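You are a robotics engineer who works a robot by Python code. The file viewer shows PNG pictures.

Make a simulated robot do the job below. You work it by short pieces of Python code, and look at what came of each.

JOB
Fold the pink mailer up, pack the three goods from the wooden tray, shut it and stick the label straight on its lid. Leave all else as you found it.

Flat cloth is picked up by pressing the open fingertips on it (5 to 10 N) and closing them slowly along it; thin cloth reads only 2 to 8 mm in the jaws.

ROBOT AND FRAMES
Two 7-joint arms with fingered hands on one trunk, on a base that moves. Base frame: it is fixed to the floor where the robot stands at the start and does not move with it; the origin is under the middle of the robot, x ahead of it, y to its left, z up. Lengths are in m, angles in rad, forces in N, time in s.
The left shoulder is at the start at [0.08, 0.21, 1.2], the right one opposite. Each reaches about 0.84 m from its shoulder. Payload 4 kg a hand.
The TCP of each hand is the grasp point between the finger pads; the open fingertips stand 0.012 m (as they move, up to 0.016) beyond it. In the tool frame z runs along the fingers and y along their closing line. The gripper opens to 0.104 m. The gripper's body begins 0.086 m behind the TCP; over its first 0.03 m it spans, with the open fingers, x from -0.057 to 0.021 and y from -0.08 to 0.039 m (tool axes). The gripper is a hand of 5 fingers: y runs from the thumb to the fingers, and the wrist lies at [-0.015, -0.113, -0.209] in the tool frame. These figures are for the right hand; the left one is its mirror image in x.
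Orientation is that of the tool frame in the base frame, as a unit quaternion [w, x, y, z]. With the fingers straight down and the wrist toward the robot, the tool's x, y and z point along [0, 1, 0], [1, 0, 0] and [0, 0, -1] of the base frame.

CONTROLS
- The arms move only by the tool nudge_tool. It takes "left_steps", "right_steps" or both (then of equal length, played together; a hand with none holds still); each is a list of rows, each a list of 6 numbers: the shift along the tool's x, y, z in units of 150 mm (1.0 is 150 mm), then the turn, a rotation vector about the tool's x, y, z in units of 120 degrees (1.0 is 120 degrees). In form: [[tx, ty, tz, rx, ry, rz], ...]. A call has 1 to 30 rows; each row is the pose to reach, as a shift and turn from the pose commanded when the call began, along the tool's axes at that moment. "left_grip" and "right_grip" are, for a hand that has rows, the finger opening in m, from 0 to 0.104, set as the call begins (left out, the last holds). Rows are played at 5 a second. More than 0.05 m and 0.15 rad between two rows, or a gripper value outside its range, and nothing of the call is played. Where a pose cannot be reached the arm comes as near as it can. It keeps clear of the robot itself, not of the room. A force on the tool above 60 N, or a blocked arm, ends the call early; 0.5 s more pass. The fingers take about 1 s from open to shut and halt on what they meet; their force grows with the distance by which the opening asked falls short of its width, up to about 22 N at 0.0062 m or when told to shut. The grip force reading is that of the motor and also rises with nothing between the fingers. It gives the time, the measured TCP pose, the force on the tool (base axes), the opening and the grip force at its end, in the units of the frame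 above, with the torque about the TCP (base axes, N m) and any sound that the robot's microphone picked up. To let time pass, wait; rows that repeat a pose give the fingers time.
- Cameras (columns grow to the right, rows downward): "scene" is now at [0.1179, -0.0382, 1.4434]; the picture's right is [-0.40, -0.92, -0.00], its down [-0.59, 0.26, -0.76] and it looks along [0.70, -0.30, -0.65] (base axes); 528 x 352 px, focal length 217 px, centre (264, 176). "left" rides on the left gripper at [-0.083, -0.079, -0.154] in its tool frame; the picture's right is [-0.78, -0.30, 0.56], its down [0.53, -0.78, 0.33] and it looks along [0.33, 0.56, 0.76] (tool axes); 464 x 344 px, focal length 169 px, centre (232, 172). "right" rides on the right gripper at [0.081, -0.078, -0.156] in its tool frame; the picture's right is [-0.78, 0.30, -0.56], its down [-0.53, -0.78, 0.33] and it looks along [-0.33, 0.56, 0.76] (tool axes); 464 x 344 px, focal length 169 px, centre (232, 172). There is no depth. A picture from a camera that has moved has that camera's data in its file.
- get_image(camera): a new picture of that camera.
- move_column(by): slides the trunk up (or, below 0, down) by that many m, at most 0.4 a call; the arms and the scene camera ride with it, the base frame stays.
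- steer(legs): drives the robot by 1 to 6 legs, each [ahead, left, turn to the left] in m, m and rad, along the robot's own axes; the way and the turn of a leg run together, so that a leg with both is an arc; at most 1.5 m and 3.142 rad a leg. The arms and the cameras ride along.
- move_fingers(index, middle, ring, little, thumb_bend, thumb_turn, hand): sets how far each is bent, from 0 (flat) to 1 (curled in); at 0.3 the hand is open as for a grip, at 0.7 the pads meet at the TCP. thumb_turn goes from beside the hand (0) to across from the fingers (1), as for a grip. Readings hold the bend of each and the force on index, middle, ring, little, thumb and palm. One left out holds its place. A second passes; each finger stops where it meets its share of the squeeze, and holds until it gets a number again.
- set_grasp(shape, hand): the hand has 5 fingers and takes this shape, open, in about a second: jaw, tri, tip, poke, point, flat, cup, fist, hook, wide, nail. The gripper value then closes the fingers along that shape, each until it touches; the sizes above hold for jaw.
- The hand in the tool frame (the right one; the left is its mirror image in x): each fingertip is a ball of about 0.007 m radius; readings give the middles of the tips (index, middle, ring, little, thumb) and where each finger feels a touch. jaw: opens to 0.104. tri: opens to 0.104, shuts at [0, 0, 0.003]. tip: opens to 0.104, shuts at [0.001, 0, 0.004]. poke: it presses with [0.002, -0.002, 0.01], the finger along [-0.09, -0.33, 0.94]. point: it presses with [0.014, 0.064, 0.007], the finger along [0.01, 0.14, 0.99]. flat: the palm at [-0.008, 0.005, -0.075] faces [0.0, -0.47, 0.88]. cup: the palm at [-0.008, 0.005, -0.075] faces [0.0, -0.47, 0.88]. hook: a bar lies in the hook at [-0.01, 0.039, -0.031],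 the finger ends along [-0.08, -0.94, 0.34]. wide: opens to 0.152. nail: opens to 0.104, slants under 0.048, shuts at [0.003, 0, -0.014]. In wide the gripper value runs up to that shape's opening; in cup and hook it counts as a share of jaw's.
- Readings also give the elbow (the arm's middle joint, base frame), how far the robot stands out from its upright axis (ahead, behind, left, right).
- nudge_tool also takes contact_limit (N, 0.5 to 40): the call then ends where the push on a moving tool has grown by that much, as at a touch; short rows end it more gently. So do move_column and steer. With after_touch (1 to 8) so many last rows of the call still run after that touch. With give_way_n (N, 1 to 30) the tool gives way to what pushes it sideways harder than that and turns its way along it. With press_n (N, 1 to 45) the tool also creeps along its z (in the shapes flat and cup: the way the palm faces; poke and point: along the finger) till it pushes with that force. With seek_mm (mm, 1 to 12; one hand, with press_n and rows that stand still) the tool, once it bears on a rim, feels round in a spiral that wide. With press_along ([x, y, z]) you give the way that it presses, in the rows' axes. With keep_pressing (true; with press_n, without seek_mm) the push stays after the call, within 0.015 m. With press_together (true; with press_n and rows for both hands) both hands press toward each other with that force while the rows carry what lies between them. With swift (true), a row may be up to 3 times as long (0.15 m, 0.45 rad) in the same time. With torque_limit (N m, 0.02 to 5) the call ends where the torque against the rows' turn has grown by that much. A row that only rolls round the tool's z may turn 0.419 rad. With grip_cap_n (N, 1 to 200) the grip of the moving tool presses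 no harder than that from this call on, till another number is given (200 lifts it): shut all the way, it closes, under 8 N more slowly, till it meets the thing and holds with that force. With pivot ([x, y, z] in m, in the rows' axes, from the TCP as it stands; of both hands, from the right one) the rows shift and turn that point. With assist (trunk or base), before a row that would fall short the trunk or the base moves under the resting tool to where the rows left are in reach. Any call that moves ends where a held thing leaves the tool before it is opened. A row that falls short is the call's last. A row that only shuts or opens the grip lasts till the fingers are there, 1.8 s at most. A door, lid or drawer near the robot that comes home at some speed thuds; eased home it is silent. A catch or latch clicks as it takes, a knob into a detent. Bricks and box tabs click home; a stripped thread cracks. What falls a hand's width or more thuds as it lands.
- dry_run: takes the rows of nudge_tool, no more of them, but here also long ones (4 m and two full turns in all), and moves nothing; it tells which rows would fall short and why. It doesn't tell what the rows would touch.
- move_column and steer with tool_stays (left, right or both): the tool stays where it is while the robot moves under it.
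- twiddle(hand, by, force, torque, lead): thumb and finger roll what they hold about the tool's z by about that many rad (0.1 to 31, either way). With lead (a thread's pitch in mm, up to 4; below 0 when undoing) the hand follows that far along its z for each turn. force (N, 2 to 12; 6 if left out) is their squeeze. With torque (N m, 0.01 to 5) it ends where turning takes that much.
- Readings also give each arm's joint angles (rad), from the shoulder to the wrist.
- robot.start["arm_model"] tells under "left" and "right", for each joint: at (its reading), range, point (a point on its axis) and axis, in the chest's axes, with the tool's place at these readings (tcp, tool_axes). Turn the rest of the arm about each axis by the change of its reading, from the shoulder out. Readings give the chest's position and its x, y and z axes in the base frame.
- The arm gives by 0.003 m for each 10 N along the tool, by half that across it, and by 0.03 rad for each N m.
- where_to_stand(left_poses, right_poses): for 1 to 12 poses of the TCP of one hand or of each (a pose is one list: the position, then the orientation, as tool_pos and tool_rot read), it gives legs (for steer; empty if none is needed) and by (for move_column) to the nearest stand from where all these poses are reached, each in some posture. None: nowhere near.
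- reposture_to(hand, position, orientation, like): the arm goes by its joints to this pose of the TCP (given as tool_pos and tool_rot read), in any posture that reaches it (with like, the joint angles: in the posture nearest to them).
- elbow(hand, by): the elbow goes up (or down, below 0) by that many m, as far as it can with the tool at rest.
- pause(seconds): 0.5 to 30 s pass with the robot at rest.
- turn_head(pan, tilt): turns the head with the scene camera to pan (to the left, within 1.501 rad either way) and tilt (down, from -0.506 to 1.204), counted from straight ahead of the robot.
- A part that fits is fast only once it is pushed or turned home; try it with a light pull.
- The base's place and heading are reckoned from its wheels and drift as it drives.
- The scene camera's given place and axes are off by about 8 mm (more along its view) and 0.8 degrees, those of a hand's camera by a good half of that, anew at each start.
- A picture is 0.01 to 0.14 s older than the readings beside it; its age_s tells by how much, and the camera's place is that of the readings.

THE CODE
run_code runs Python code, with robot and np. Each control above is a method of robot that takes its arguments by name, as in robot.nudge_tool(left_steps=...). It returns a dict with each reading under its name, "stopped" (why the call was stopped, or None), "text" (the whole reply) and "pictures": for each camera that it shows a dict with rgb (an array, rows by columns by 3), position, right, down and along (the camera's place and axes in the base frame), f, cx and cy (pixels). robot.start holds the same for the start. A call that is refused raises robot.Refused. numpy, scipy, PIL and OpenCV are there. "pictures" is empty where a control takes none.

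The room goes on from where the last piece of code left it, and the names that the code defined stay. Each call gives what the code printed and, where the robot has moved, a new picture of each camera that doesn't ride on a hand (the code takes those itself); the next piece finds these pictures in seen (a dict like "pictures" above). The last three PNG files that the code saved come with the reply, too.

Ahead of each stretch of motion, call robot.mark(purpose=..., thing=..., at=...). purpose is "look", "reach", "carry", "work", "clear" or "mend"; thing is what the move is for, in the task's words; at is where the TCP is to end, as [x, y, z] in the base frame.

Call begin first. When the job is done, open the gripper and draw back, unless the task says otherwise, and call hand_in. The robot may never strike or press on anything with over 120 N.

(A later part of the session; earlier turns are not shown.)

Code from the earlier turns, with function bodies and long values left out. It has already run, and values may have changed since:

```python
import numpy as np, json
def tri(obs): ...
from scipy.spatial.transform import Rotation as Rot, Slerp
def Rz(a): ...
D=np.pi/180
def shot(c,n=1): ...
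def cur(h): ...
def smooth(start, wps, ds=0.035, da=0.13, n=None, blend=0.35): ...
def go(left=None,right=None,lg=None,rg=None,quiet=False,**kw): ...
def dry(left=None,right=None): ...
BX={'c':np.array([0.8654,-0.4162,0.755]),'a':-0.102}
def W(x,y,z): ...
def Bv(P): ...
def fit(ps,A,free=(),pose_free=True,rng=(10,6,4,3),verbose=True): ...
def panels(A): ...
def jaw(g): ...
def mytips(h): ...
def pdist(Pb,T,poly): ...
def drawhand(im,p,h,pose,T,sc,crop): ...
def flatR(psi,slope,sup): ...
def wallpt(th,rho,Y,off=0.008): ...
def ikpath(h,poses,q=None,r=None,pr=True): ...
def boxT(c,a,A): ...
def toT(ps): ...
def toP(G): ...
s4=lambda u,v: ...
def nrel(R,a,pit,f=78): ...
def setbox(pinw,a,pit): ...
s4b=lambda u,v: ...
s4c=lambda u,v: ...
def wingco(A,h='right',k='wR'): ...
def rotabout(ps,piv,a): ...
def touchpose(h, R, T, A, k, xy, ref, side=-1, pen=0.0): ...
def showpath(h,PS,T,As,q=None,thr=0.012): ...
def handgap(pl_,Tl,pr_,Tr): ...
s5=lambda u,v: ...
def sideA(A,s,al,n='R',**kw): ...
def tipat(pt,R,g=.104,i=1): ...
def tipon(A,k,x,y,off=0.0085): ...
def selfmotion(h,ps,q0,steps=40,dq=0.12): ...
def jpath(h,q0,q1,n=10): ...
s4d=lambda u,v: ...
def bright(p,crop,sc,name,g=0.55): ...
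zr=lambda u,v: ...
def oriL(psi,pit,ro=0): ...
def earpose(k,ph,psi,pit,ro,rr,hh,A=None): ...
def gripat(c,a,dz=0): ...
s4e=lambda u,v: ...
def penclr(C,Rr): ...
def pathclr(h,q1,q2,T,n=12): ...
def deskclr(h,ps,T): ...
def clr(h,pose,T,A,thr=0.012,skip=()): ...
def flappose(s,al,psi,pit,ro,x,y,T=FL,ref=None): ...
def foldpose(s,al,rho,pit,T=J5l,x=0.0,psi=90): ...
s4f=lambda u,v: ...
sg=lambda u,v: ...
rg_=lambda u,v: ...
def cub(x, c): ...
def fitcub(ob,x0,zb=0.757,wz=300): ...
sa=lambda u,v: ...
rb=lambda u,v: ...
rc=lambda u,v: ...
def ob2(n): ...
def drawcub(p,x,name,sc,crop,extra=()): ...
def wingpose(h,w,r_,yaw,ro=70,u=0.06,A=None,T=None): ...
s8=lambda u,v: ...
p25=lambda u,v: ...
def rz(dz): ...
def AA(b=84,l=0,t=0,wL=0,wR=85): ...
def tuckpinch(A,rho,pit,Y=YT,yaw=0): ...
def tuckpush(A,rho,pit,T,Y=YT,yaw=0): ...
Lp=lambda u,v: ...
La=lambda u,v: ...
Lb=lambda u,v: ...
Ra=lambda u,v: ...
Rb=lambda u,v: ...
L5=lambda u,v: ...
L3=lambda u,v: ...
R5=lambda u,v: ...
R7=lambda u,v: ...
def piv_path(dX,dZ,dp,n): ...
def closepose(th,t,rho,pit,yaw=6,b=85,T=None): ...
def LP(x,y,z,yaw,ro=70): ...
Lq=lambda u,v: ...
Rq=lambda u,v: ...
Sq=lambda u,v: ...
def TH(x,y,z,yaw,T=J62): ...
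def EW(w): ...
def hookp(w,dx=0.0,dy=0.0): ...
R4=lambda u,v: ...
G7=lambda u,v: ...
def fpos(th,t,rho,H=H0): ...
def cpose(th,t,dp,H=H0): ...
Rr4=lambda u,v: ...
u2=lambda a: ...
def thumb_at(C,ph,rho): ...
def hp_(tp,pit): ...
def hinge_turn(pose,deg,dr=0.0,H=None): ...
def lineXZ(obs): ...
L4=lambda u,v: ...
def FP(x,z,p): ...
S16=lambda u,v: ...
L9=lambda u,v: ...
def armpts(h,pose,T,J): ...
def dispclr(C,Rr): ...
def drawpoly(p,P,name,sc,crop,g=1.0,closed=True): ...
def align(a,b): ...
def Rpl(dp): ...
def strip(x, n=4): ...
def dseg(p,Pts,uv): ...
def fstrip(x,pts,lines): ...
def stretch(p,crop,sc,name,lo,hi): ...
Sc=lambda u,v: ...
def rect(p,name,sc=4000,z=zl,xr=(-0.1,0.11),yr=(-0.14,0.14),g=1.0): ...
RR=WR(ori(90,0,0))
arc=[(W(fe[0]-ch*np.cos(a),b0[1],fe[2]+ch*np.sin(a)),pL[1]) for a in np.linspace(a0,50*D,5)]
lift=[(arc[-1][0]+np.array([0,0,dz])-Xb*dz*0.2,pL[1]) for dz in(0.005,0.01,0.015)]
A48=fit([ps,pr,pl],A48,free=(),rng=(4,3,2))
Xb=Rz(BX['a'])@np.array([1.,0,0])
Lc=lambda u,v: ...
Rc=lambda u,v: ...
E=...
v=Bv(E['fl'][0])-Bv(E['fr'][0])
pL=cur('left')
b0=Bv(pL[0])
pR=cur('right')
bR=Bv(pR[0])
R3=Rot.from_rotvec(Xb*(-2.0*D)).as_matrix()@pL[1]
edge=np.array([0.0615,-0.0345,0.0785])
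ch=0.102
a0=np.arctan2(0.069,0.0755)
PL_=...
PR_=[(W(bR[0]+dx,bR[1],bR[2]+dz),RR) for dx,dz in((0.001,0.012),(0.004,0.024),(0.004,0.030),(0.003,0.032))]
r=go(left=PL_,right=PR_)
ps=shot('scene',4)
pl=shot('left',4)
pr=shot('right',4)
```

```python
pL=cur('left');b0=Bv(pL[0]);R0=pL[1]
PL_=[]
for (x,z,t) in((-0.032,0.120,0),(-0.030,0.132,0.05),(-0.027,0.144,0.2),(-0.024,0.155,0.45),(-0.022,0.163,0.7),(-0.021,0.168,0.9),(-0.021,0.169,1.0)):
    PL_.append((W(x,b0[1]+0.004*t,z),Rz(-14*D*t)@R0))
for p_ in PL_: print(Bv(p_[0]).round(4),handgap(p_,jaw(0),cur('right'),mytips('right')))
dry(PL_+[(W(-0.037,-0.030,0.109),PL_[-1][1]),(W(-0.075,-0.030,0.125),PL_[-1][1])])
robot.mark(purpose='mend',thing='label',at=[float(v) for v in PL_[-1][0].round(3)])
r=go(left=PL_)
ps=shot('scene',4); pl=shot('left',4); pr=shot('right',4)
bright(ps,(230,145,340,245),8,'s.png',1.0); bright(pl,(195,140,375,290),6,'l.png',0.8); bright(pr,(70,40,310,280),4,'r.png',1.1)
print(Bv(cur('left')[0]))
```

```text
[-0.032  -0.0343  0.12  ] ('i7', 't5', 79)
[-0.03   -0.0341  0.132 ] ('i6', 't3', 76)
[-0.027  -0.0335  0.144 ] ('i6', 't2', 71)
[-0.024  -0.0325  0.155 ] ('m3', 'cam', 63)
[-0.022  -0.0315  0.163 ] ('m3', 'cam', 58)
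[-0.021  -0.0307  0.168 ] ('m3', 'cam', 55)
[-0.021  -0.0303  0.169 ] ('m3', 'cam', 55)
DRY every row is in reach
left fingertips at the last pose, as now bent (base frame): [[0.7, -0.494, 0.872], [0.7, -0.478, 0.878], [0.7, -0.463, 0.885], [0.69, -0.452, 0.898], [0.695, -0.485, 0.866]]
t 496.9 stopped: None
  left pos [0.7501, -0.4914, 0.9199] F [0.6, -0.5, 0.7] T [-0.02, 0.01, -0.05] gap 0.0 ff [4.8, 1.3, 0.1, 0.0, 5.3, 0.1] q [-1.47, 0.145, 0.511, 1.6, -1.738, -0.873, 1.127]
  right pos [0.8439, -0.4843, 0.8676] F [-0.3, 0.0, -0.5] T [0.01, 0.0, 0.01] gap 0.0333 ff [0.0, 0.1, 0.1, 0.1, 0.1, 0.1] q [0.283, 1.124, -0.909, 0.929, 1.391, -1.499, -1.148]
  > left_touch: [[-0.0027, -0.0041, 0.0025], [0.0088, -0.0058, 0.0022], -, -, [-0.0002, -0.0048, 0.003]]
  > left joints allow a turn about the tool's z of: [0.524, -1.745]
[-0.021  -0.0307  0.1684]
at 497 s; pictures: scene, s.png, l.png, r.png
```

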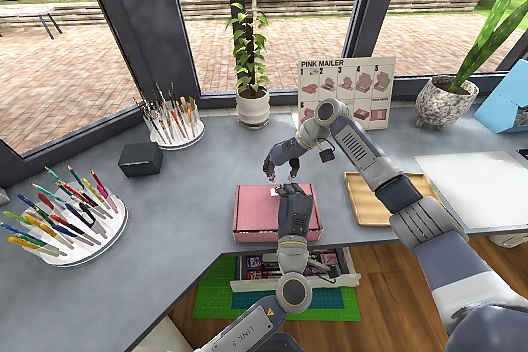

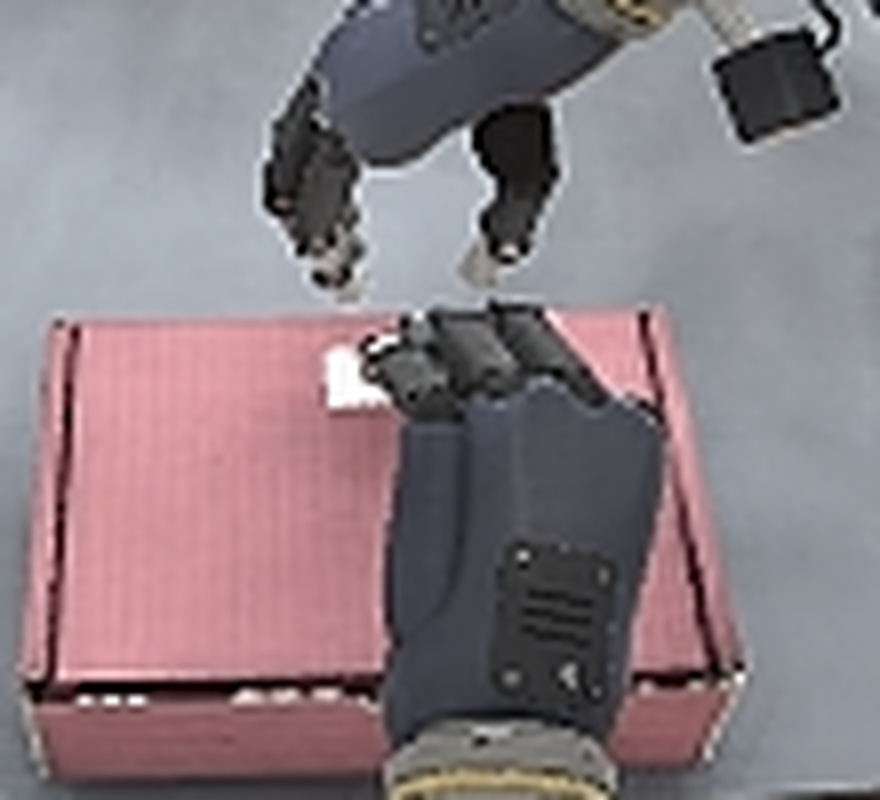

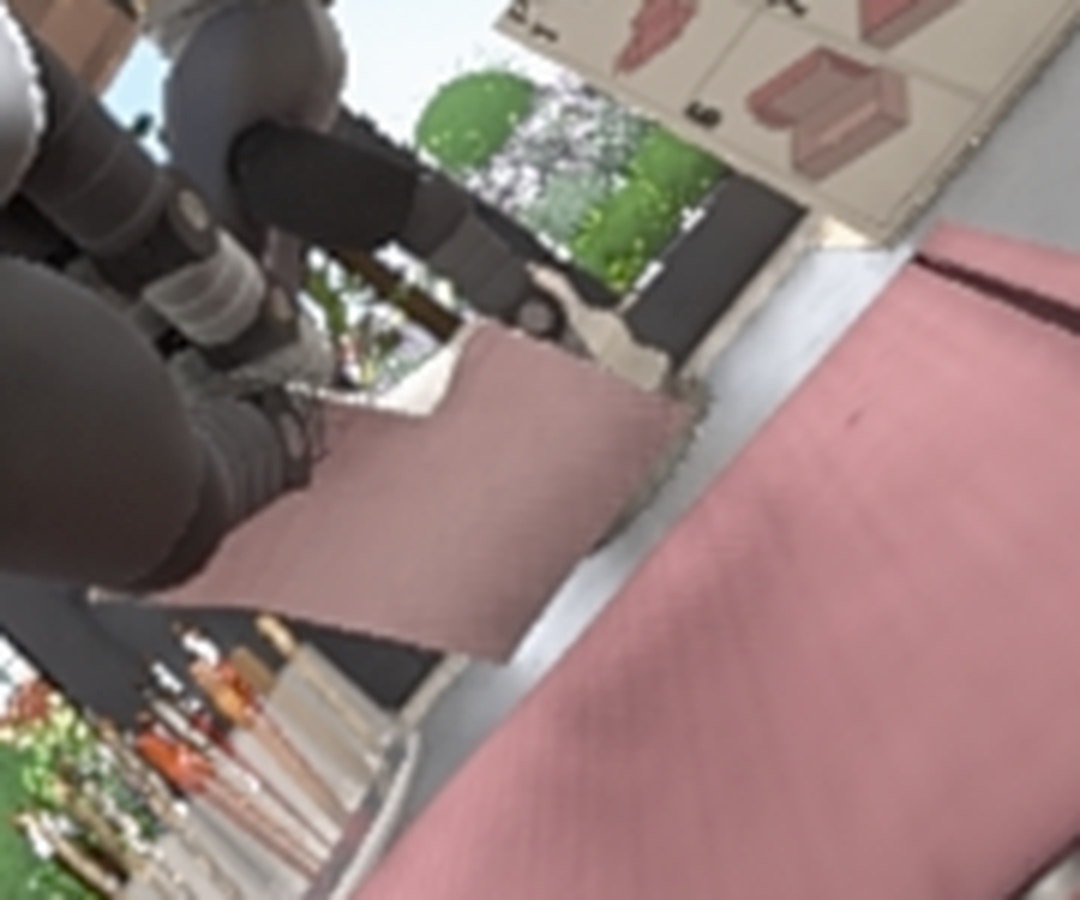

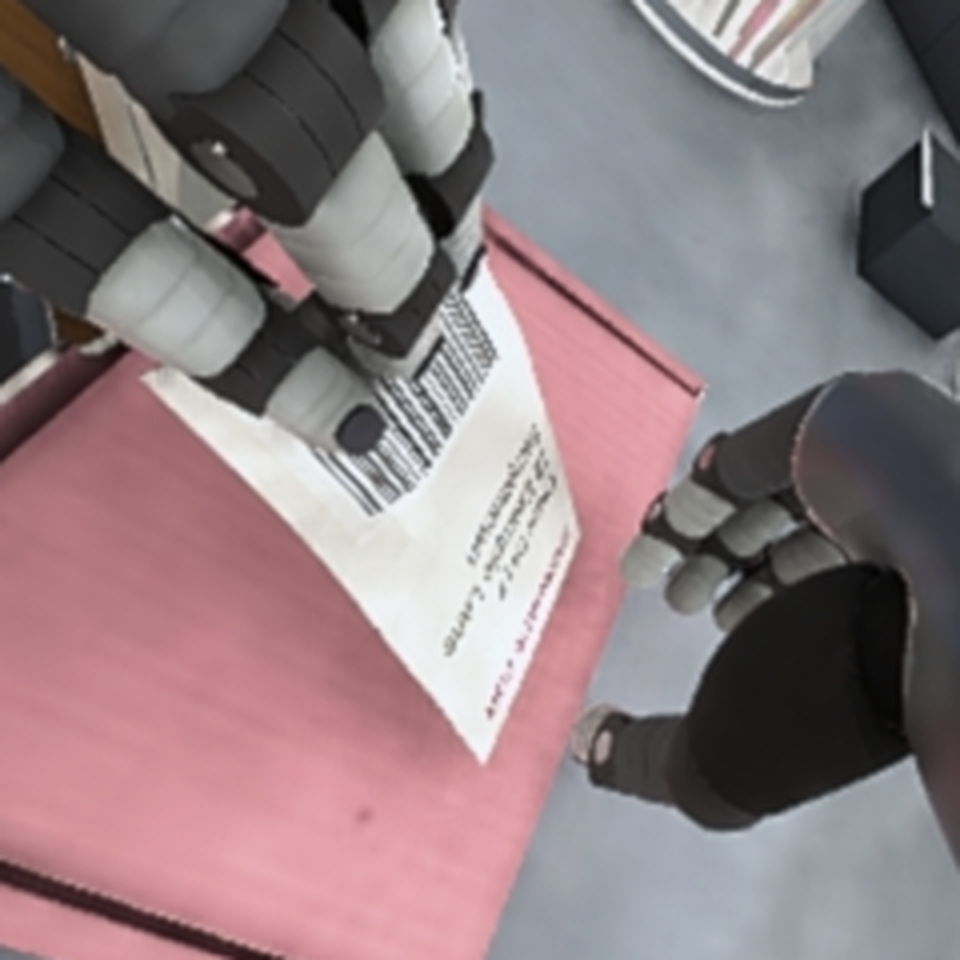

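```python
Lc=lambda u,v:(pl,195+u/6,140+v/6);Rc=lambda u,v:(pr,70+u/4,40+v/4)
E={'fr':tri([Lc(690,405),Rc(484,767)]),'fl':tri([Lc(507,663),Rc(580,533)])}
for k,e in E.items(): print(k,Bv(e[0]).round(4),e[1])
v=Bv(E['fl'][0])-Bv(E['fr'][0]);print(np.linalg.norm(v),np.degrees(np.arctan2(-v[0],v[1])),np.degrees(np.arcsin(v[2]/np.linalg.norm(v))))
m=(Bv(E['fl'][0])+Bv(E['fr'][0]))/2;print(m,m-Bv(cur('left')[0]),np.linalg.norm((m-Bv(cur('left')[0]))[[0,2]]))
```

```text
fr [ 0.0537 -0.0596  0.0993] [0.0021 0.0021]
fl [0.0529 0.0161 0.0939] [0.0024 0.0024]
0.07591643391177905 0.5955688906479545 -4.079324492661184
[ 0.0533 -0.0217  0.0966] [ 0.0744  0.009  -0.0718] 0.10337102970677199
at 497 s; pictures: none, as the robot has not moved
```

```python
pL=cur('left');b0=Bv(pL[0]);R4=Rz(-0.5*D)@pL[1]
edge=np.array([0.0615,-0.029,0.0785]);ch=0.1034;a0=np.arctan2(0.0718,0.0744)
PL_=[(W(b0[0]+0.004,-0.030,b0[2]-0.006),R4),(W(b0[0]+0.0075,-0.029,b0[2]-0.012),R4)]
for s_ in np.linspace(0,1,7):
    a=a0+(np.arcsin(0.032/(ch-0.002))-a0)*s_;c_=ch-0.002*s_
    PL_.append((W(edge[0]-c_*np.cos(a),edge[1],edge[2]+c_*np.sin(a)),R4))
for p_ in PL_[-2:]: print(Bv(p_[0]).round(4),clr('left',p_,mytips('left'),A48,0.02,skip=[k for k in panels(A48) if k not in('l','f','pR','pL')]))
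robot.mark(purpose='carry',thing='label',at=[float(v) for v in PL_[-1][0].round(3)])
r=go(left=PL_)
ps=shot('scene',4); pl=shot('left',4); pr=shot('right',4)
rect(pr,'r.png'); bright(pl,(195,140,375,290),6,'l.png',0.8); rect(ps,'s.png')
print(Bv(cur('left')[0]))
```

```text
[-0.0324 -0.029   0.1177] {'f': ('t5', 11), 'l': ('t5', 16)}
[-0.0347 -0.029   0.1105] {'f': ('t5', 4), 'l': ('t6', 10)}
t 499.1 stopped: None
  left pos [0.7385, -0.4889, 0.8627] F [0.2, 0.5, -1.3] T [0.01, -0.03, -0.01] gap 0.0 ff [3.9, 1.5, 0.0, 0.0, 5.5, 0.0] q [-1.471, 0.08, 0.463, 1.468, -1.843, -0.953, 1.351]
  right pos [0.844, -0.4843, 0.8676] F [0.6, 0.3, -0.4] T [-0.01, 0.02, 0.01] gap 0.0333 ff [0.0, 0.0, 0.1, 0.0, 0.0, 0.0] q [0.283, 1.124, -0.909, 0.929, 1.391, -1.499, -1.148]
  > left_touch: [[-0.0027, -0.0016, 0.0039], [0.0079, -0.0057, 0.0018], -, -, [-0.0001, -0.0037, 0.0031]]
  > left joints allow a turn about the tool's z of: [0.524, -1.92]
[-0.0328 -0.0288  0.1112]
at 499 s; pictures: scene, r.png, l.png, s.png
```

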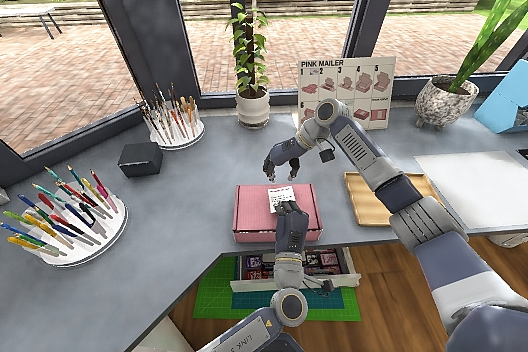

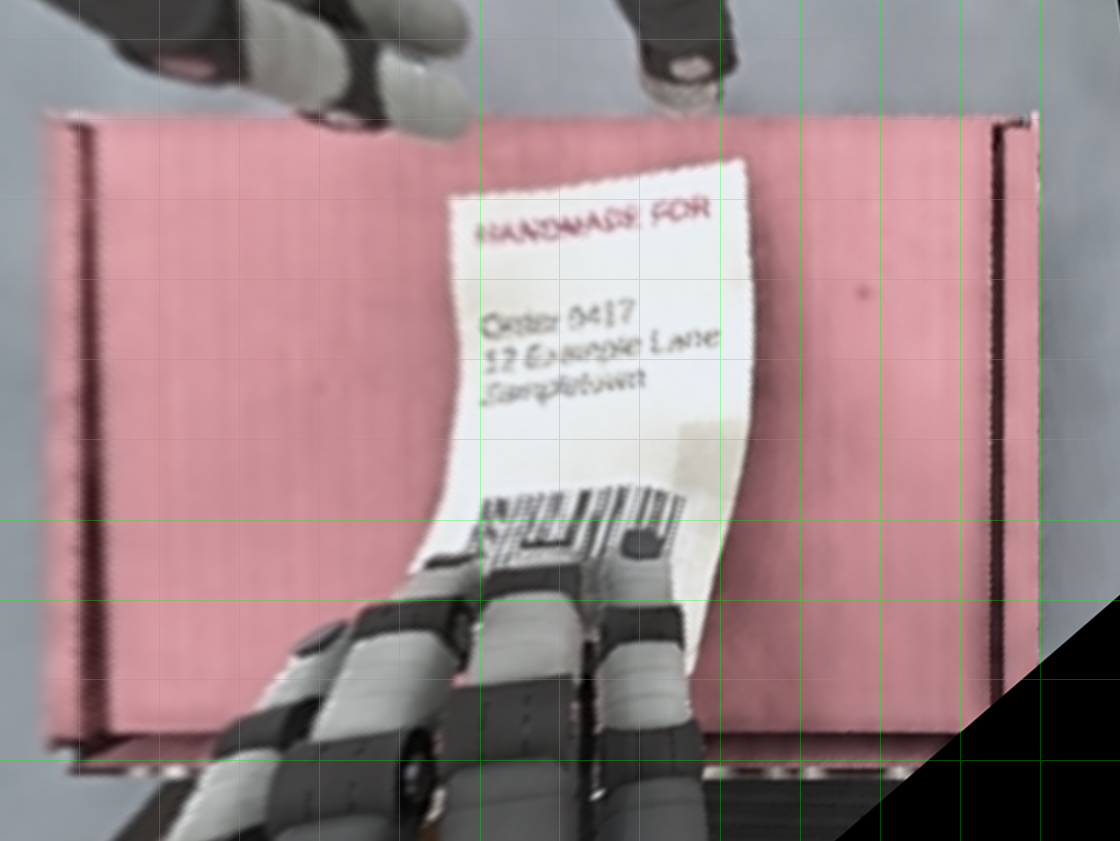

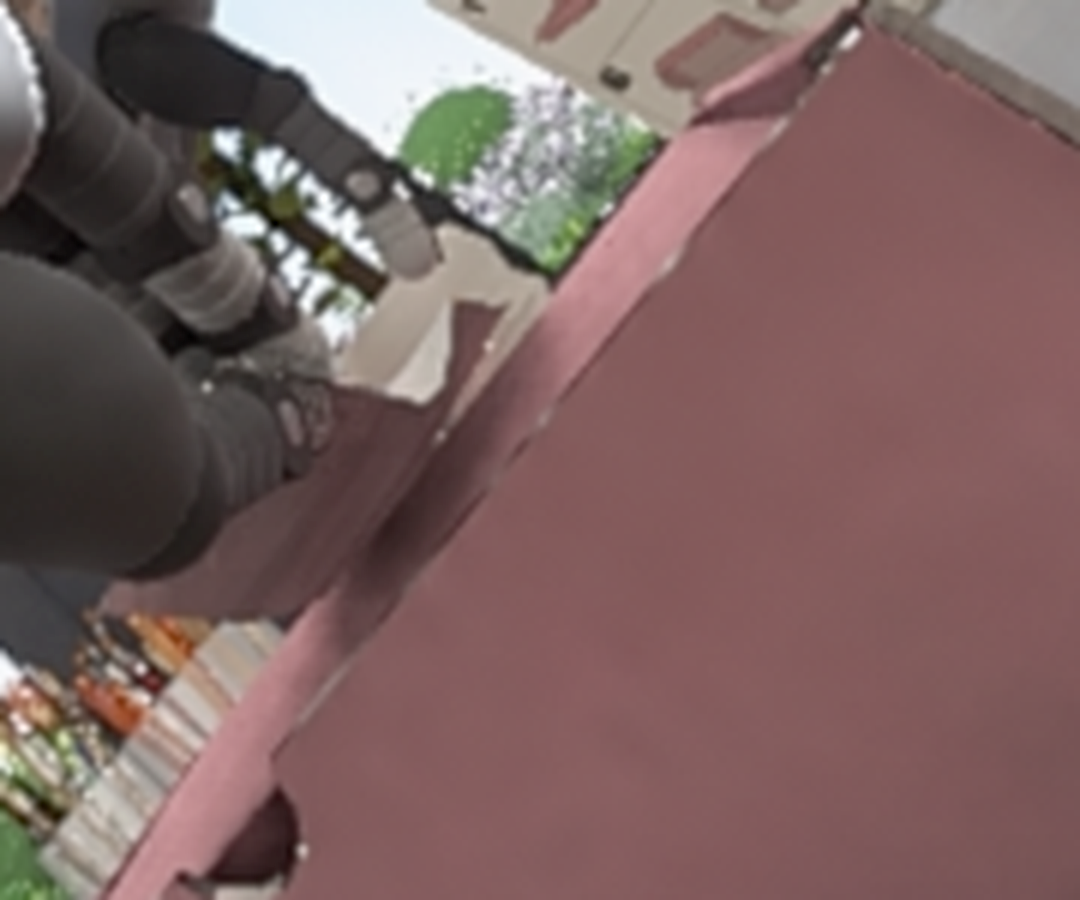

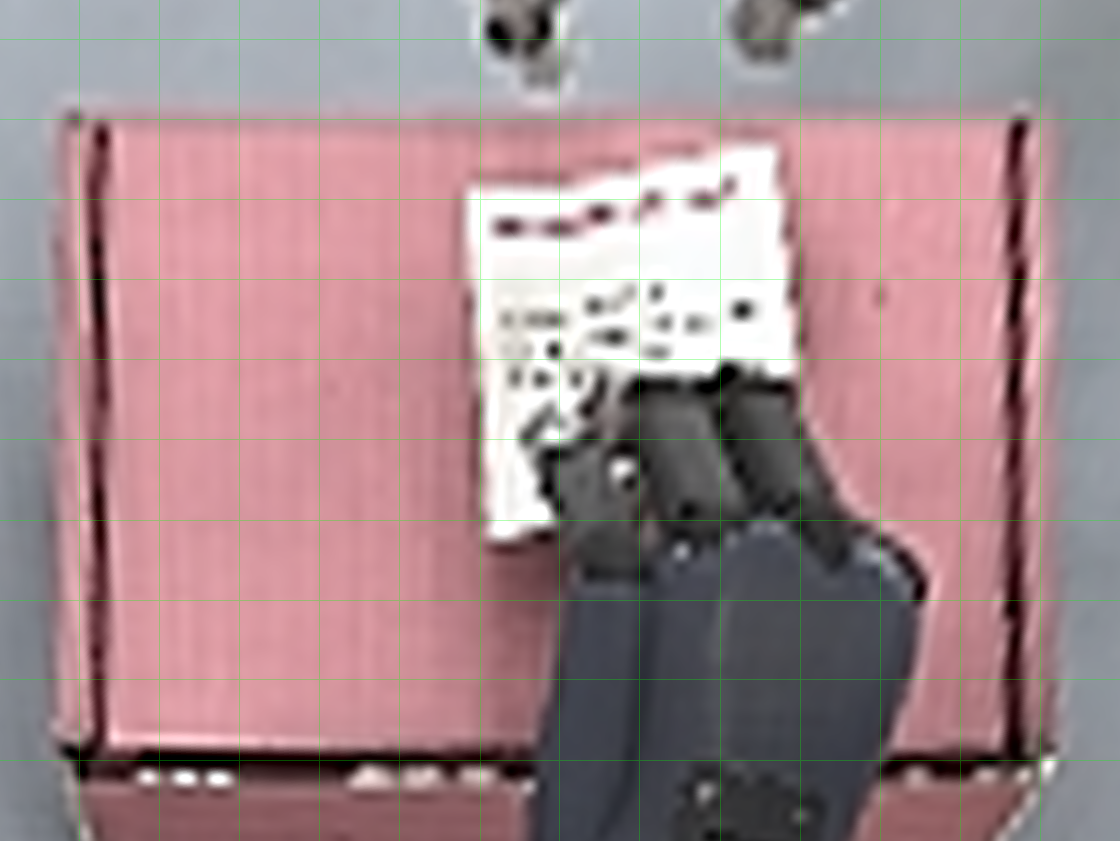

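```python
pL=cur('left');b0=Bv(pL[0])
def adj(t): return (W(b0[0]-0.004*t,b0[1]+0.001*t,b0[2]),Rz(-3.5*D*t)@Rot.from_rotvec(Xb*7*D*t).as_matrix()@pL[1])
PL_=[adj(t) for t in(0.25,0.6,0.9,1)]
print(clr('left',PL_[-1],mytips('left'),A48,0.02,skip=[k for k in panels(A48) if k not in('l','f','pR','pL')]))
dry(PL_)
r=go(left=PL_)
ps=shot('scene',4); pl=shot('left',4); pr=shot('right',4)
rect(pr,'r.png'); bright(pl,(195,140,375,290),6,'l.png',0.8); rect(ps,'s.png')
print(Bv(cur('left')[0]))
```

```text
{'f': ('t5', 6), 'l': ('t5', 12)}
DRY every row is in reach
left fingertips at the last pose, as now bent (base frame): [[0.737, -0.493, 0.858], [0.738, -0.477, 0.865], [0.738, -0.464, 0.874], [0.729, -0.453, 0.888], [0.733, -0.484, 0.854]]
t 500.5 stopped: None
  left pos [0.7336, -0.4869, 0.8627] F [-0.1, -0.1, 0.1] T [0.0, 0.0, -0.01] gap 0.0 ff [3.8, 1.4, 0.0, 0.1, 5.4, 0.0] q [-1.47, 0.021, 0.454, 1.524, -1.819, -0.876, 1.236]
  right pos [0.844, -0.4843, 0.8676] F [-0.1, -0.9, 0.2] T [-0.02, 0.0, -0.01] gap 0.0333 ff [0.0, 0.0, 0.1, 0.1, 0.0, 0.0] q [0.283, 1.124, -0.909, 0.929, 1.391, -1.499, -1.148]
  > left_touch: [[-0.0028, -0.0015, 0.0046], [0.0079, -0.0058, 0.0015], -, -, [-0.0005, -0.0045, 0.0024]]
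  > left joints allow a turn about the tool's z of: [0.524, -2.094]
[-0.0378 -0.0271  0.1112]
at 501 s; pictures: scene, r.png, l.png, s.png
```

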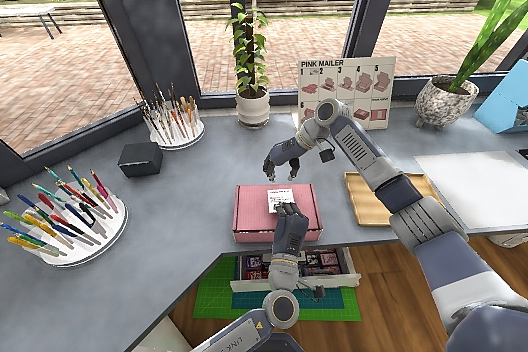

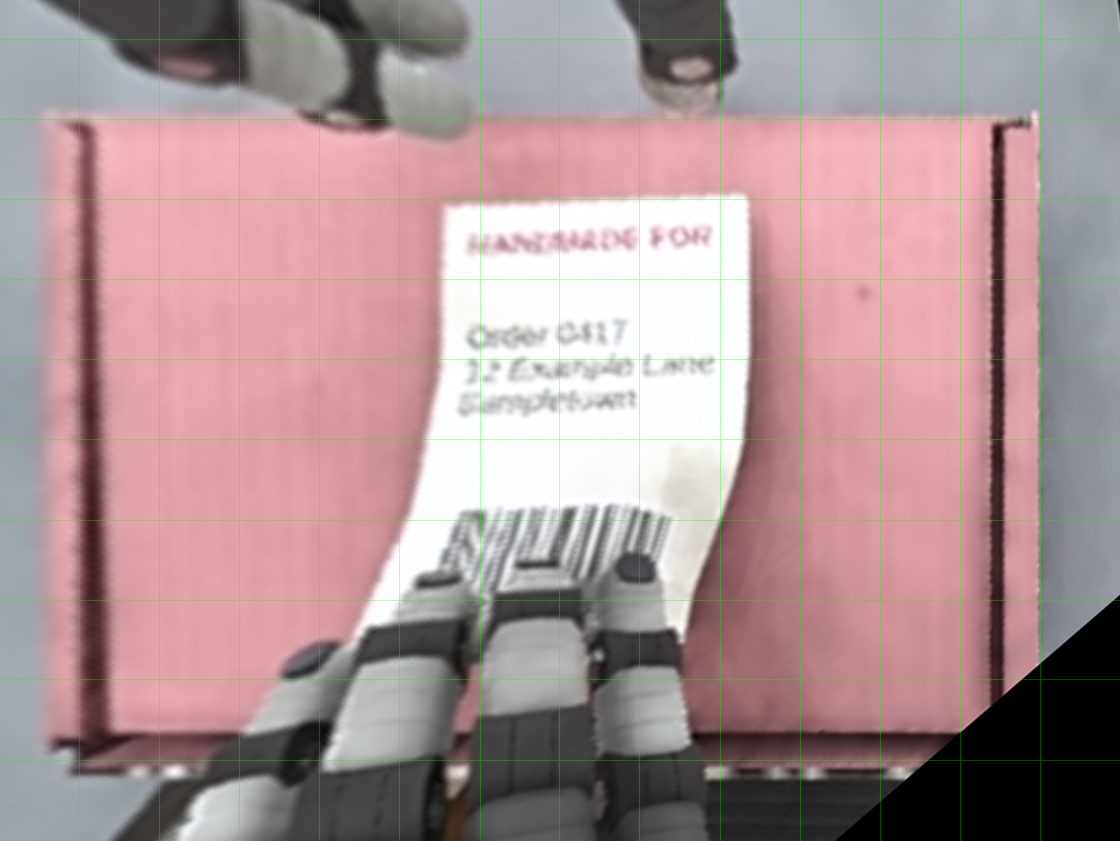

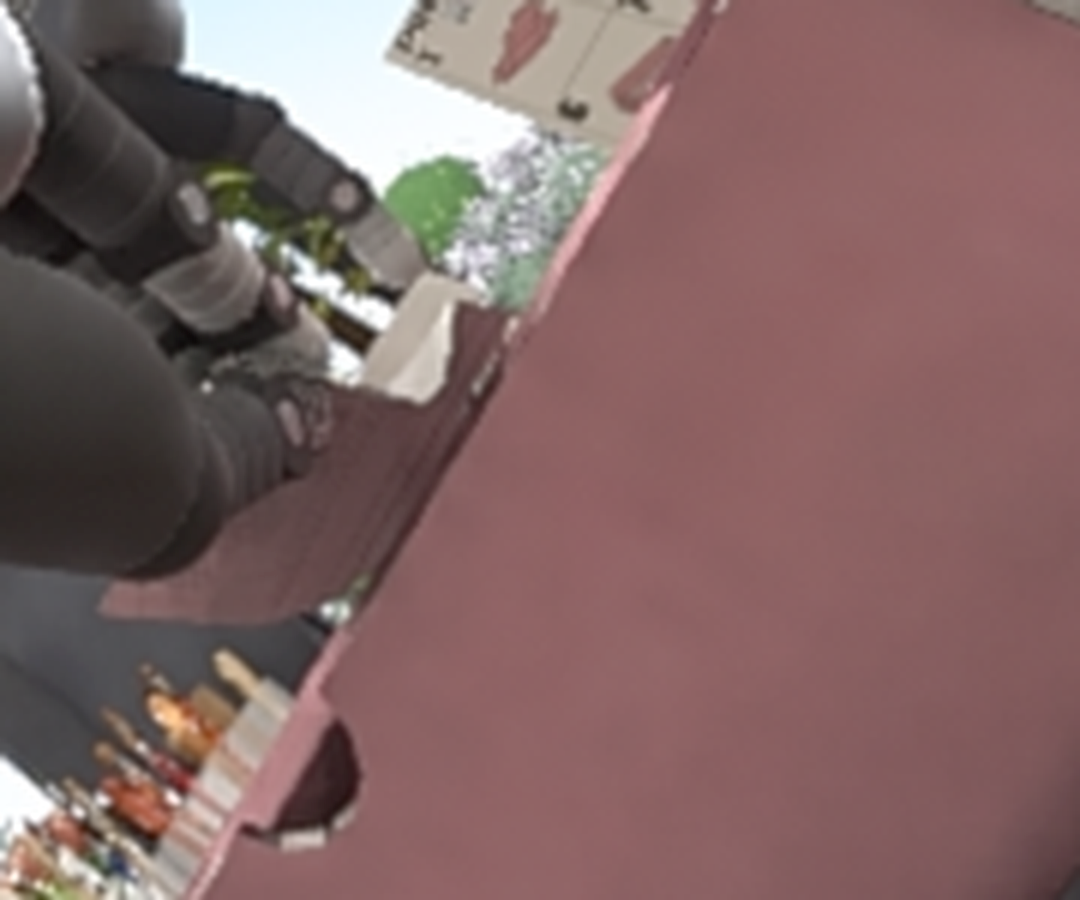

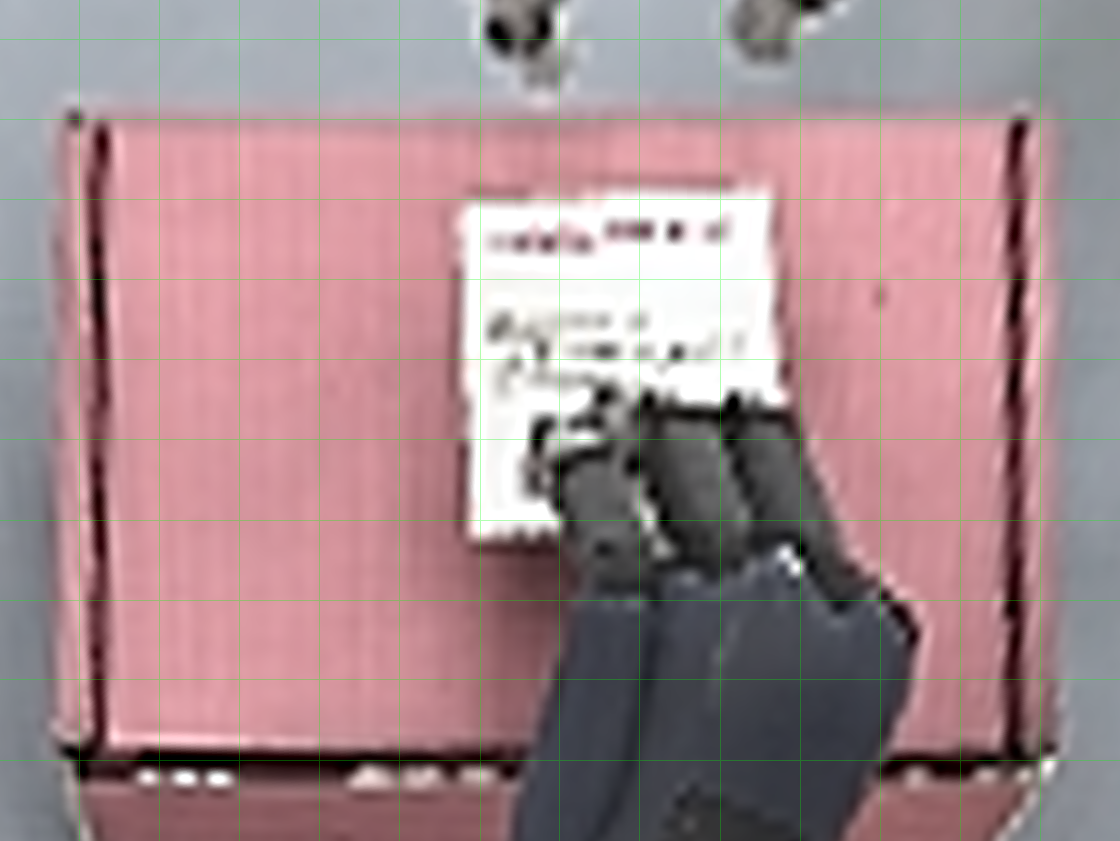

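```python
pL=cur('left');b0=Bv(pL[0]);pR=cur('right');bR=Bv(pR[0])
def adj(t): return (W(b0[0]+0.0005*t,b0[1]-0.004*t,b0[2]-0.001*t),Rz(-2.0*D*t)@pL[1])
PL_=[adj(t) for t in(0.3,0.7,1,1)]
pin=(W(0.038,-0.019,0.099),RR)
PR_=smooth(pR,[(W(0.048,-0.019,0.110),RR),pin],n=4,blend=0.1)
print(handgap(PL_[-1],mytips('left'),pin,mytips('right')))
robot.mark(purpose='reach',thing='label',at=[float(v) for v in pin[0].round(3)])
r=go(left=PL_,right=PR_)
ps=shot('scene',4); pl=shot('left',4); pr=shot('right',4)
rect(pr,'r.png'); rect(ps,'s.png')
print(Bv(cur('left')[0]),Bv(cur('right')[0]))
```

```text
('r6', 'i0', 55)
t 501.7 stopped: None
  left pos [0.7346, -0.4902, 0.8602] F [0.2, 0.3, -0.4] T [0.01, -0.01, 0.06] gap 0.0 ff [3.8, 1.5, 0.0, 0.1, 5.6, 0.0] q [-1.463, 0.016, 0.457, 1.527, -1.824, -0.838, 1.248]
  right pos [0.8105, -0.4805, 0.8513] F [0.7, -0.3, -0.2] T [-0.03, 0.0, 0.0] gap 0.0333 ff [0.0, 0.0, 0.1, 0.0, 0.1, 0.1] q [0.365, 1.009, -0.93, 1.112, 1.353, -1.492, -1.093]
  > left_touch: [[-0.0032, -0.0019, 0.0038], [0.0076, -0.0063, 0.002], -, -, [0.0003, -0.0051, 0.0026]]
  > left joints allow a turn about the tool's z of: [0.349, -2.094]
  > right joints allow a turn about the tool's z of: [2.443, -1.222]
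[-0.0366 -0.0304  0.1087] [ 0.0387 -0.0166  0.0998]
at 502 s; pictures: scene, r.png, s.png
```

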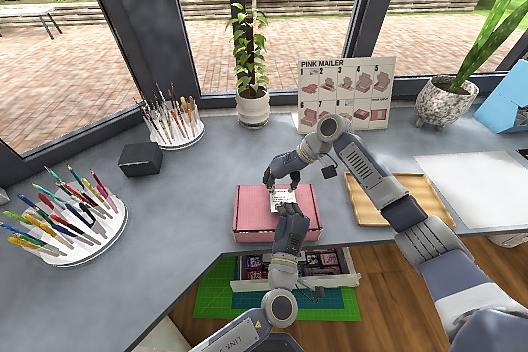

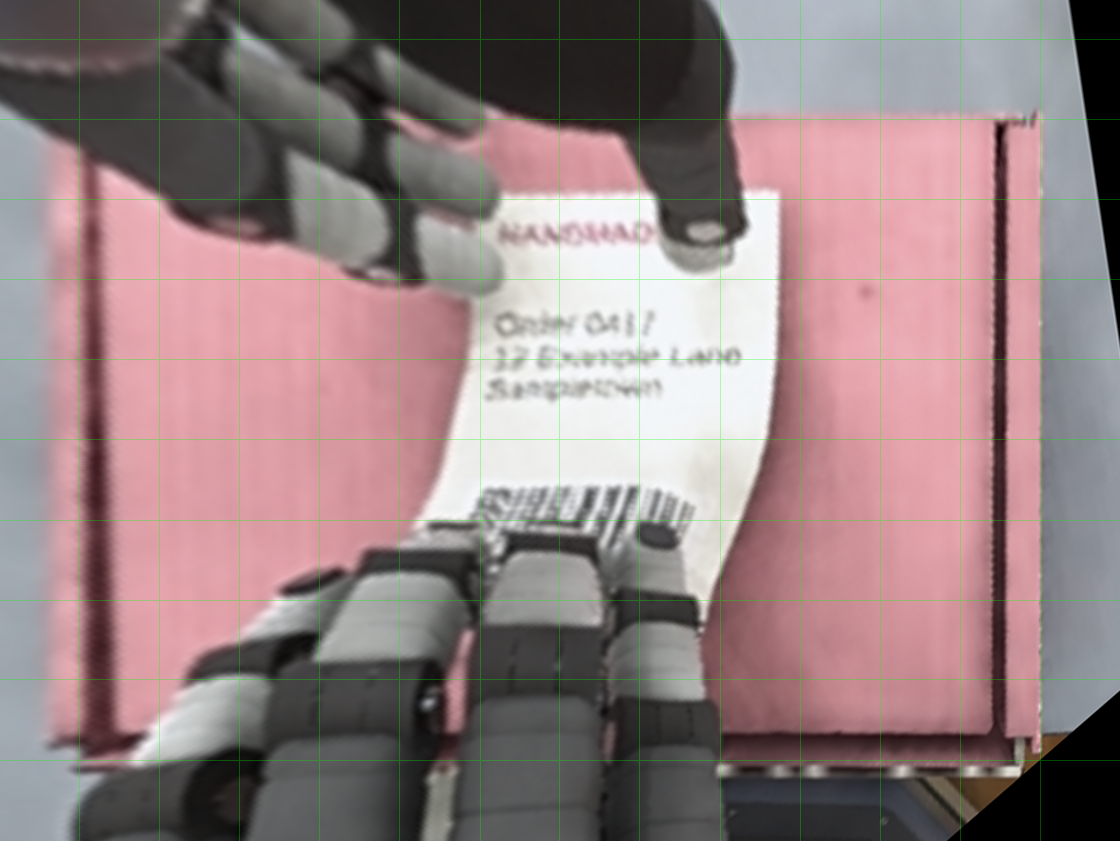

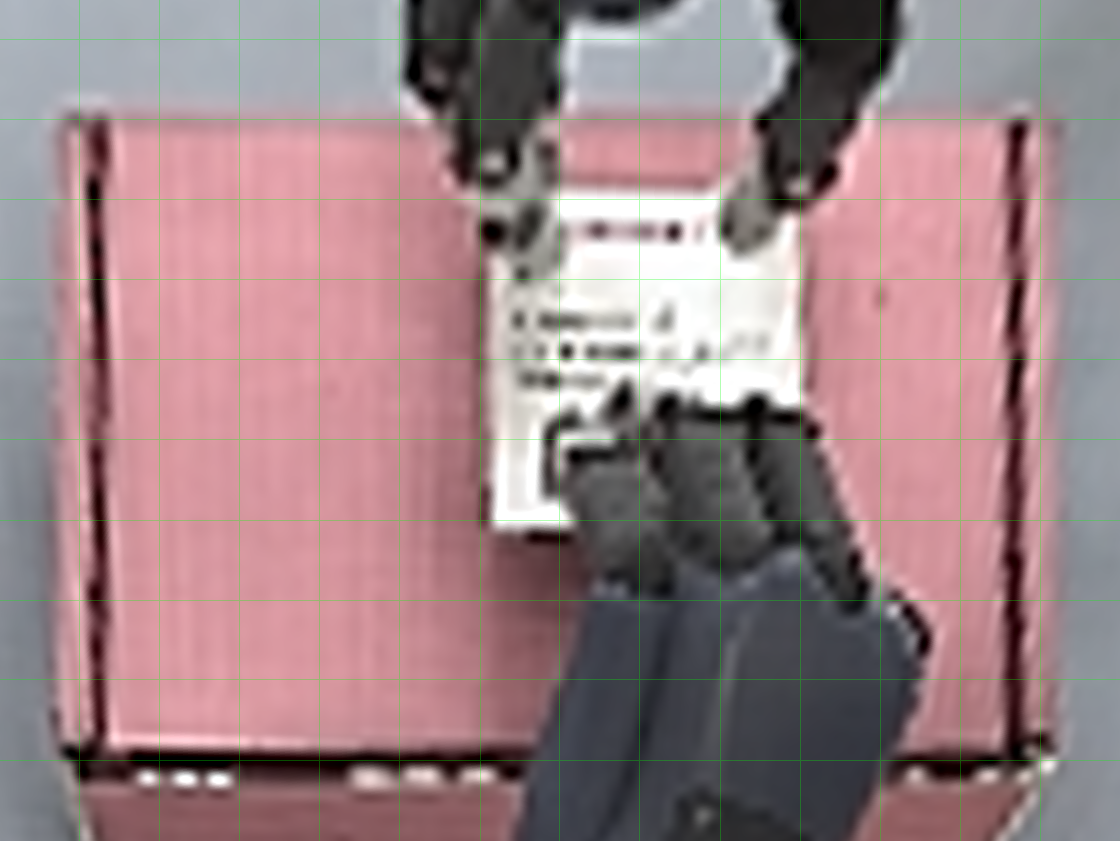

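```python
robot.mark(purpose='work',thing='label',at=[float(v) for v in W(0.038,-0.019,0.087).round(3)])
pR=cur('right')
r=go(right=[pR]*9,press_n=14,keep_pressing=True)
print(Bv(cur('right')[0]),r['right_fingertips'])
ps=shot('scene',4); pl=shot('left',4); pr=shot('right',4)
rect(pr,'r.png'); rect(ps,'s.png'); bright(pl,(195,140,375,290),6,'l.png',0.8)
```

```text
t 504.0 stopped: None
  left pos [0.7345, -0.4902, 0.8602] F [0.3, -0.6, -1.2] T [0.0, -0.01, 0.05] gap 0.0 ff [3.7, 1.8, 0.0, 0.0, 5.3, 0.0] q [-1.461, 0.016, 0.459, 1.524, -1.826, -0.834, 1.251]
  right pos [0.8115, -0.4815, 0.8383] F [-1.2, -2.6, 14.7] T [-0.14, 0.03, 0.0] gap 0.0339 ff [3.2, 2.0, 0.0, 0.1, 8.3, 0.0] q [0.36, 0.991, -0.932, 1.091, 1.34, -1.475, -1.117]
  > left_mean force: [0.91, -0.11, -0.46]
  > left_touch: [[-0.0024, -0.0022, 0.0035], [0.0073, -0.0061, 0.0028], -, -, [-0.0006, -0.0043, 0.003]]
  > right_mean force: [-0.61, -1.71, 10.3]
  > right_still pressing with: 14
  > right_touch: [[0.0101, 0.0225, 0.0115], [-0.0138, 0.0202, 0.0113], -, -, [0.0042, -0.0265, 0.0102]]
  > right joints allow a turn about the tool's z of: [2.618, -1.222]
[ 0.0398 -0.0176  0.0868] [[0.0064, 0.0224, 0.0041], [-0.0111, 0.0218, 0.003], [-0.0278, 0.0247, 0.0], [-0.0424, 0.0276, -0.0138], [0.0012, -0.0241, 0.0014]]
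at 504 s; pictures: scene, r.png, s.png, l.png
```

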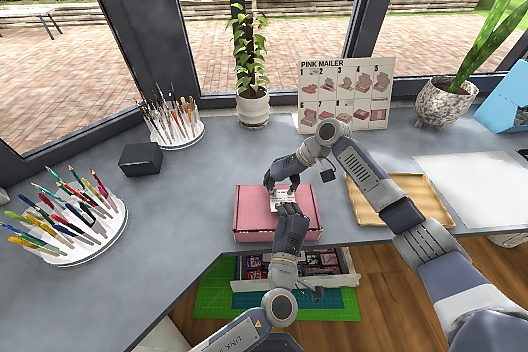

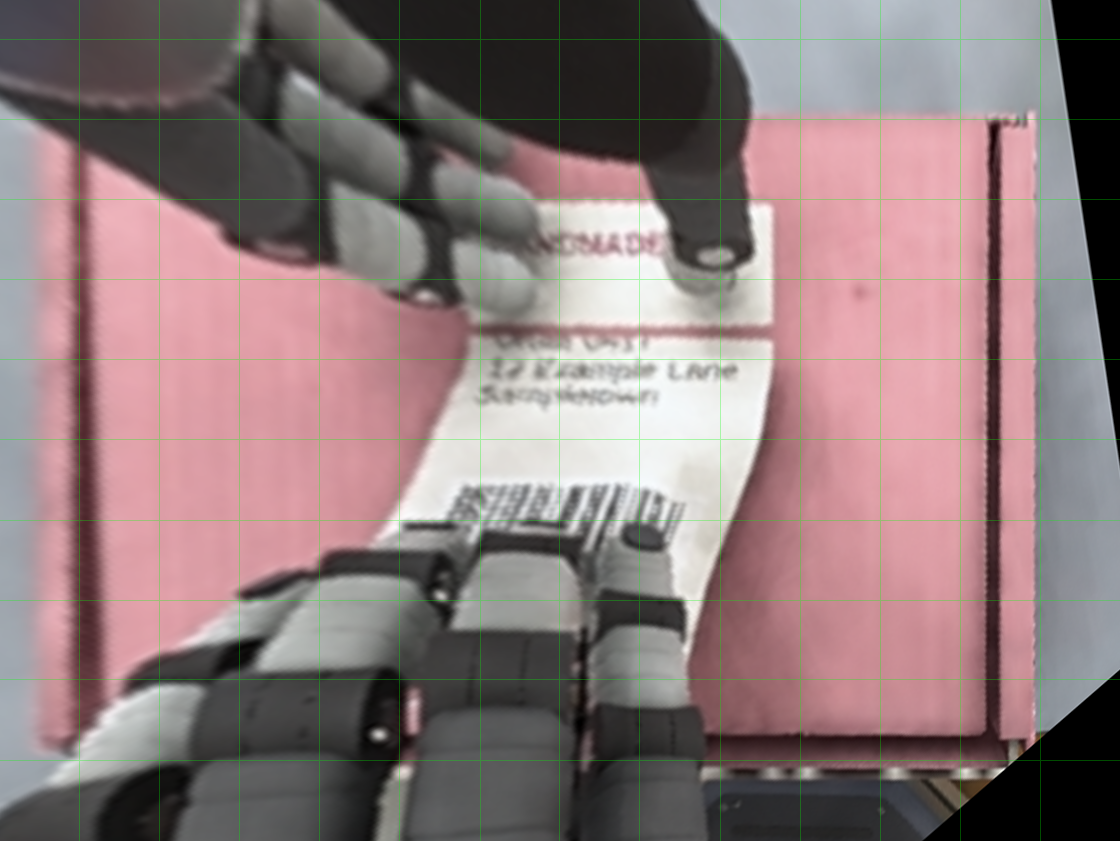

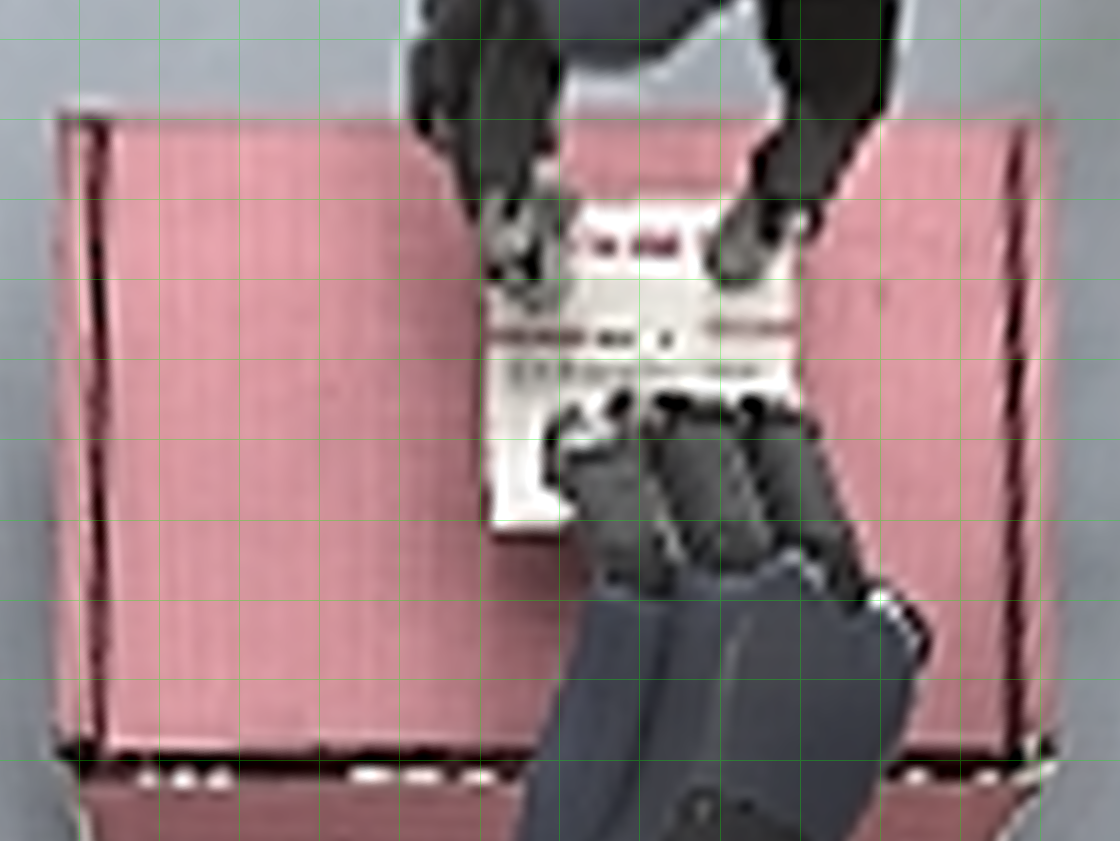

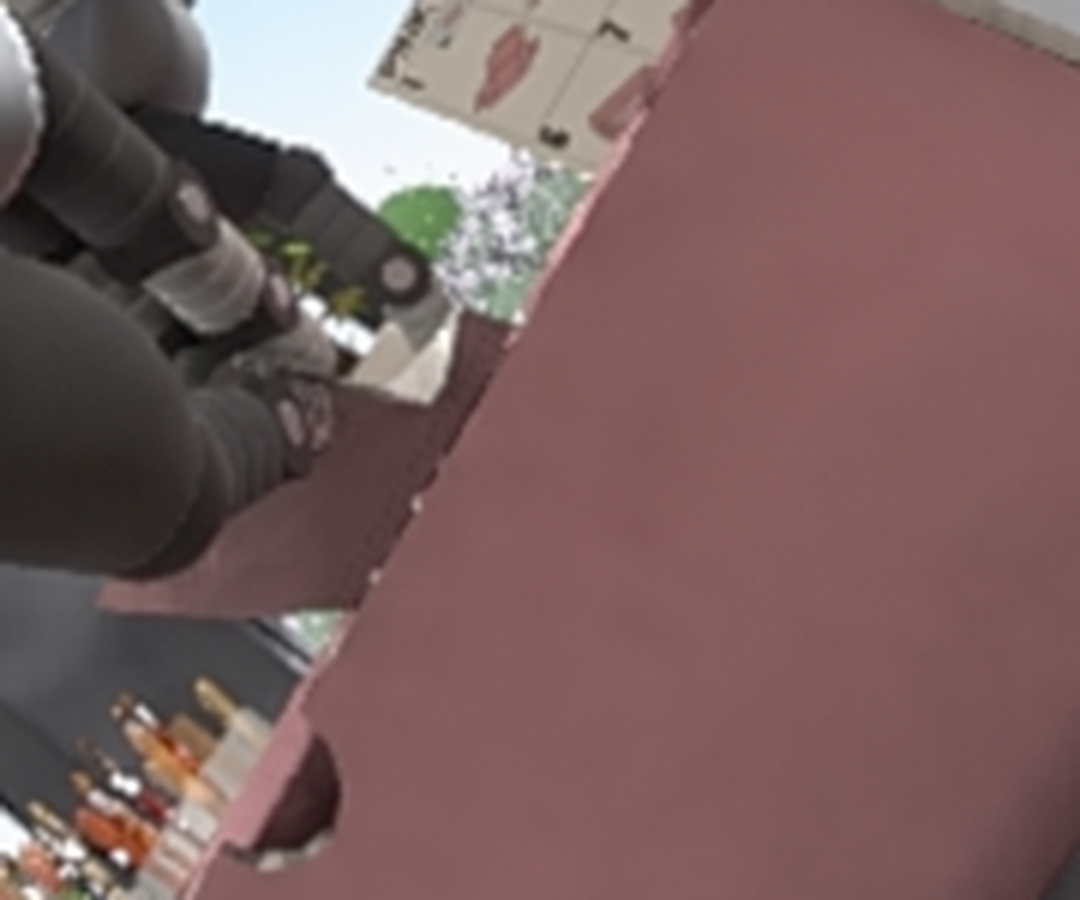

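```python
pL=cur('left');up=pL[1]@np.array([0,0.019,0])
PL_=[(pL[0]+up*t+Xb*0.003*min(1,2*t),pL[1]) for t in(0.45,0.9,1,1,1)]
print(Bv(PL_[-1][0]),handgap(PL_[-1],jaw(0.04),cur('right'),mytips('right')),clr('left',PL_[-1],jaw(0.04),A48,0.02,skip=[k for k in panels(A48) if k not in('l','f','pR','pL')]))
robot.mark(purpose='clear',thing='label',at=[float(v) for v in PL_[-1][0].round(3)])
r=go(left=PL_,lg=0.04)
print(r['left_fingertips'])
ps=shot('scene',4); pl=shot('left',4); pr=shot('right',4)
bright(pr,(60,60,310,280),4,'r.png',1.1); rect(ps,'s.png'); bright(pl,(195,140,375,290),6,'l.png',0.7)
```

```text
[-0.0263 -0.0396  0.1236] ('i8', 't3', 28) {'f': ('t5', 9), 'l': ('t6', 13)}
t 505.5 stopped: None
  left pos [0.7422, -0.5031, 0.8756] F [0.5, -2.9, -0.1] T [-0.07, 0.0, 0.0] gap 0.0516 ff [0.1, 0.0, 0.0, 0.1, 0.4, 0.1] q [-1.438, 0.075, 0.469, 1.524, -1.812, -0.787, 1.196]
  right pos [0.8113, -0.4815, 0.8388] F [0.4, -0.7, 15.1] T [-0.18, 0.0, 0.01] gap 0.0338 ff [0.3, 3.6, 0.1, 0.1, 10.9, 0.0] q [0.36, 0.99, -0.932, 1.096, 1.339, -1.471, -1.117]
  > left_mean force: [0.36, -1.9, -0.25]
  > left_touch: [-, -, -, -, [-0.0011, -0.0323, -0.0005]]
  > right_mean force: [0.21, -1.29, 14.19]
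  > right_still pressing with: 14
  > right_touch: [[0.0098, 0.0248, 0.0121], [-0.0135, 0.0194, 0.0107], -, -, [0.004, -0.027, 0.0117]]
  > left joints allow a turn about the tool's z of: [0.349, -2.094]
[[-0.0061, 0.0274, 0.0039], [0.011, 0.0269, 0.0042], [0.0272, 0.0276, 0.0004], [0.0424, 0.0293, -0.0113], [-0.0039, -0.0391, 0.001]]
at 506 s; pictures: scene, r.png, s.png, l.png
```

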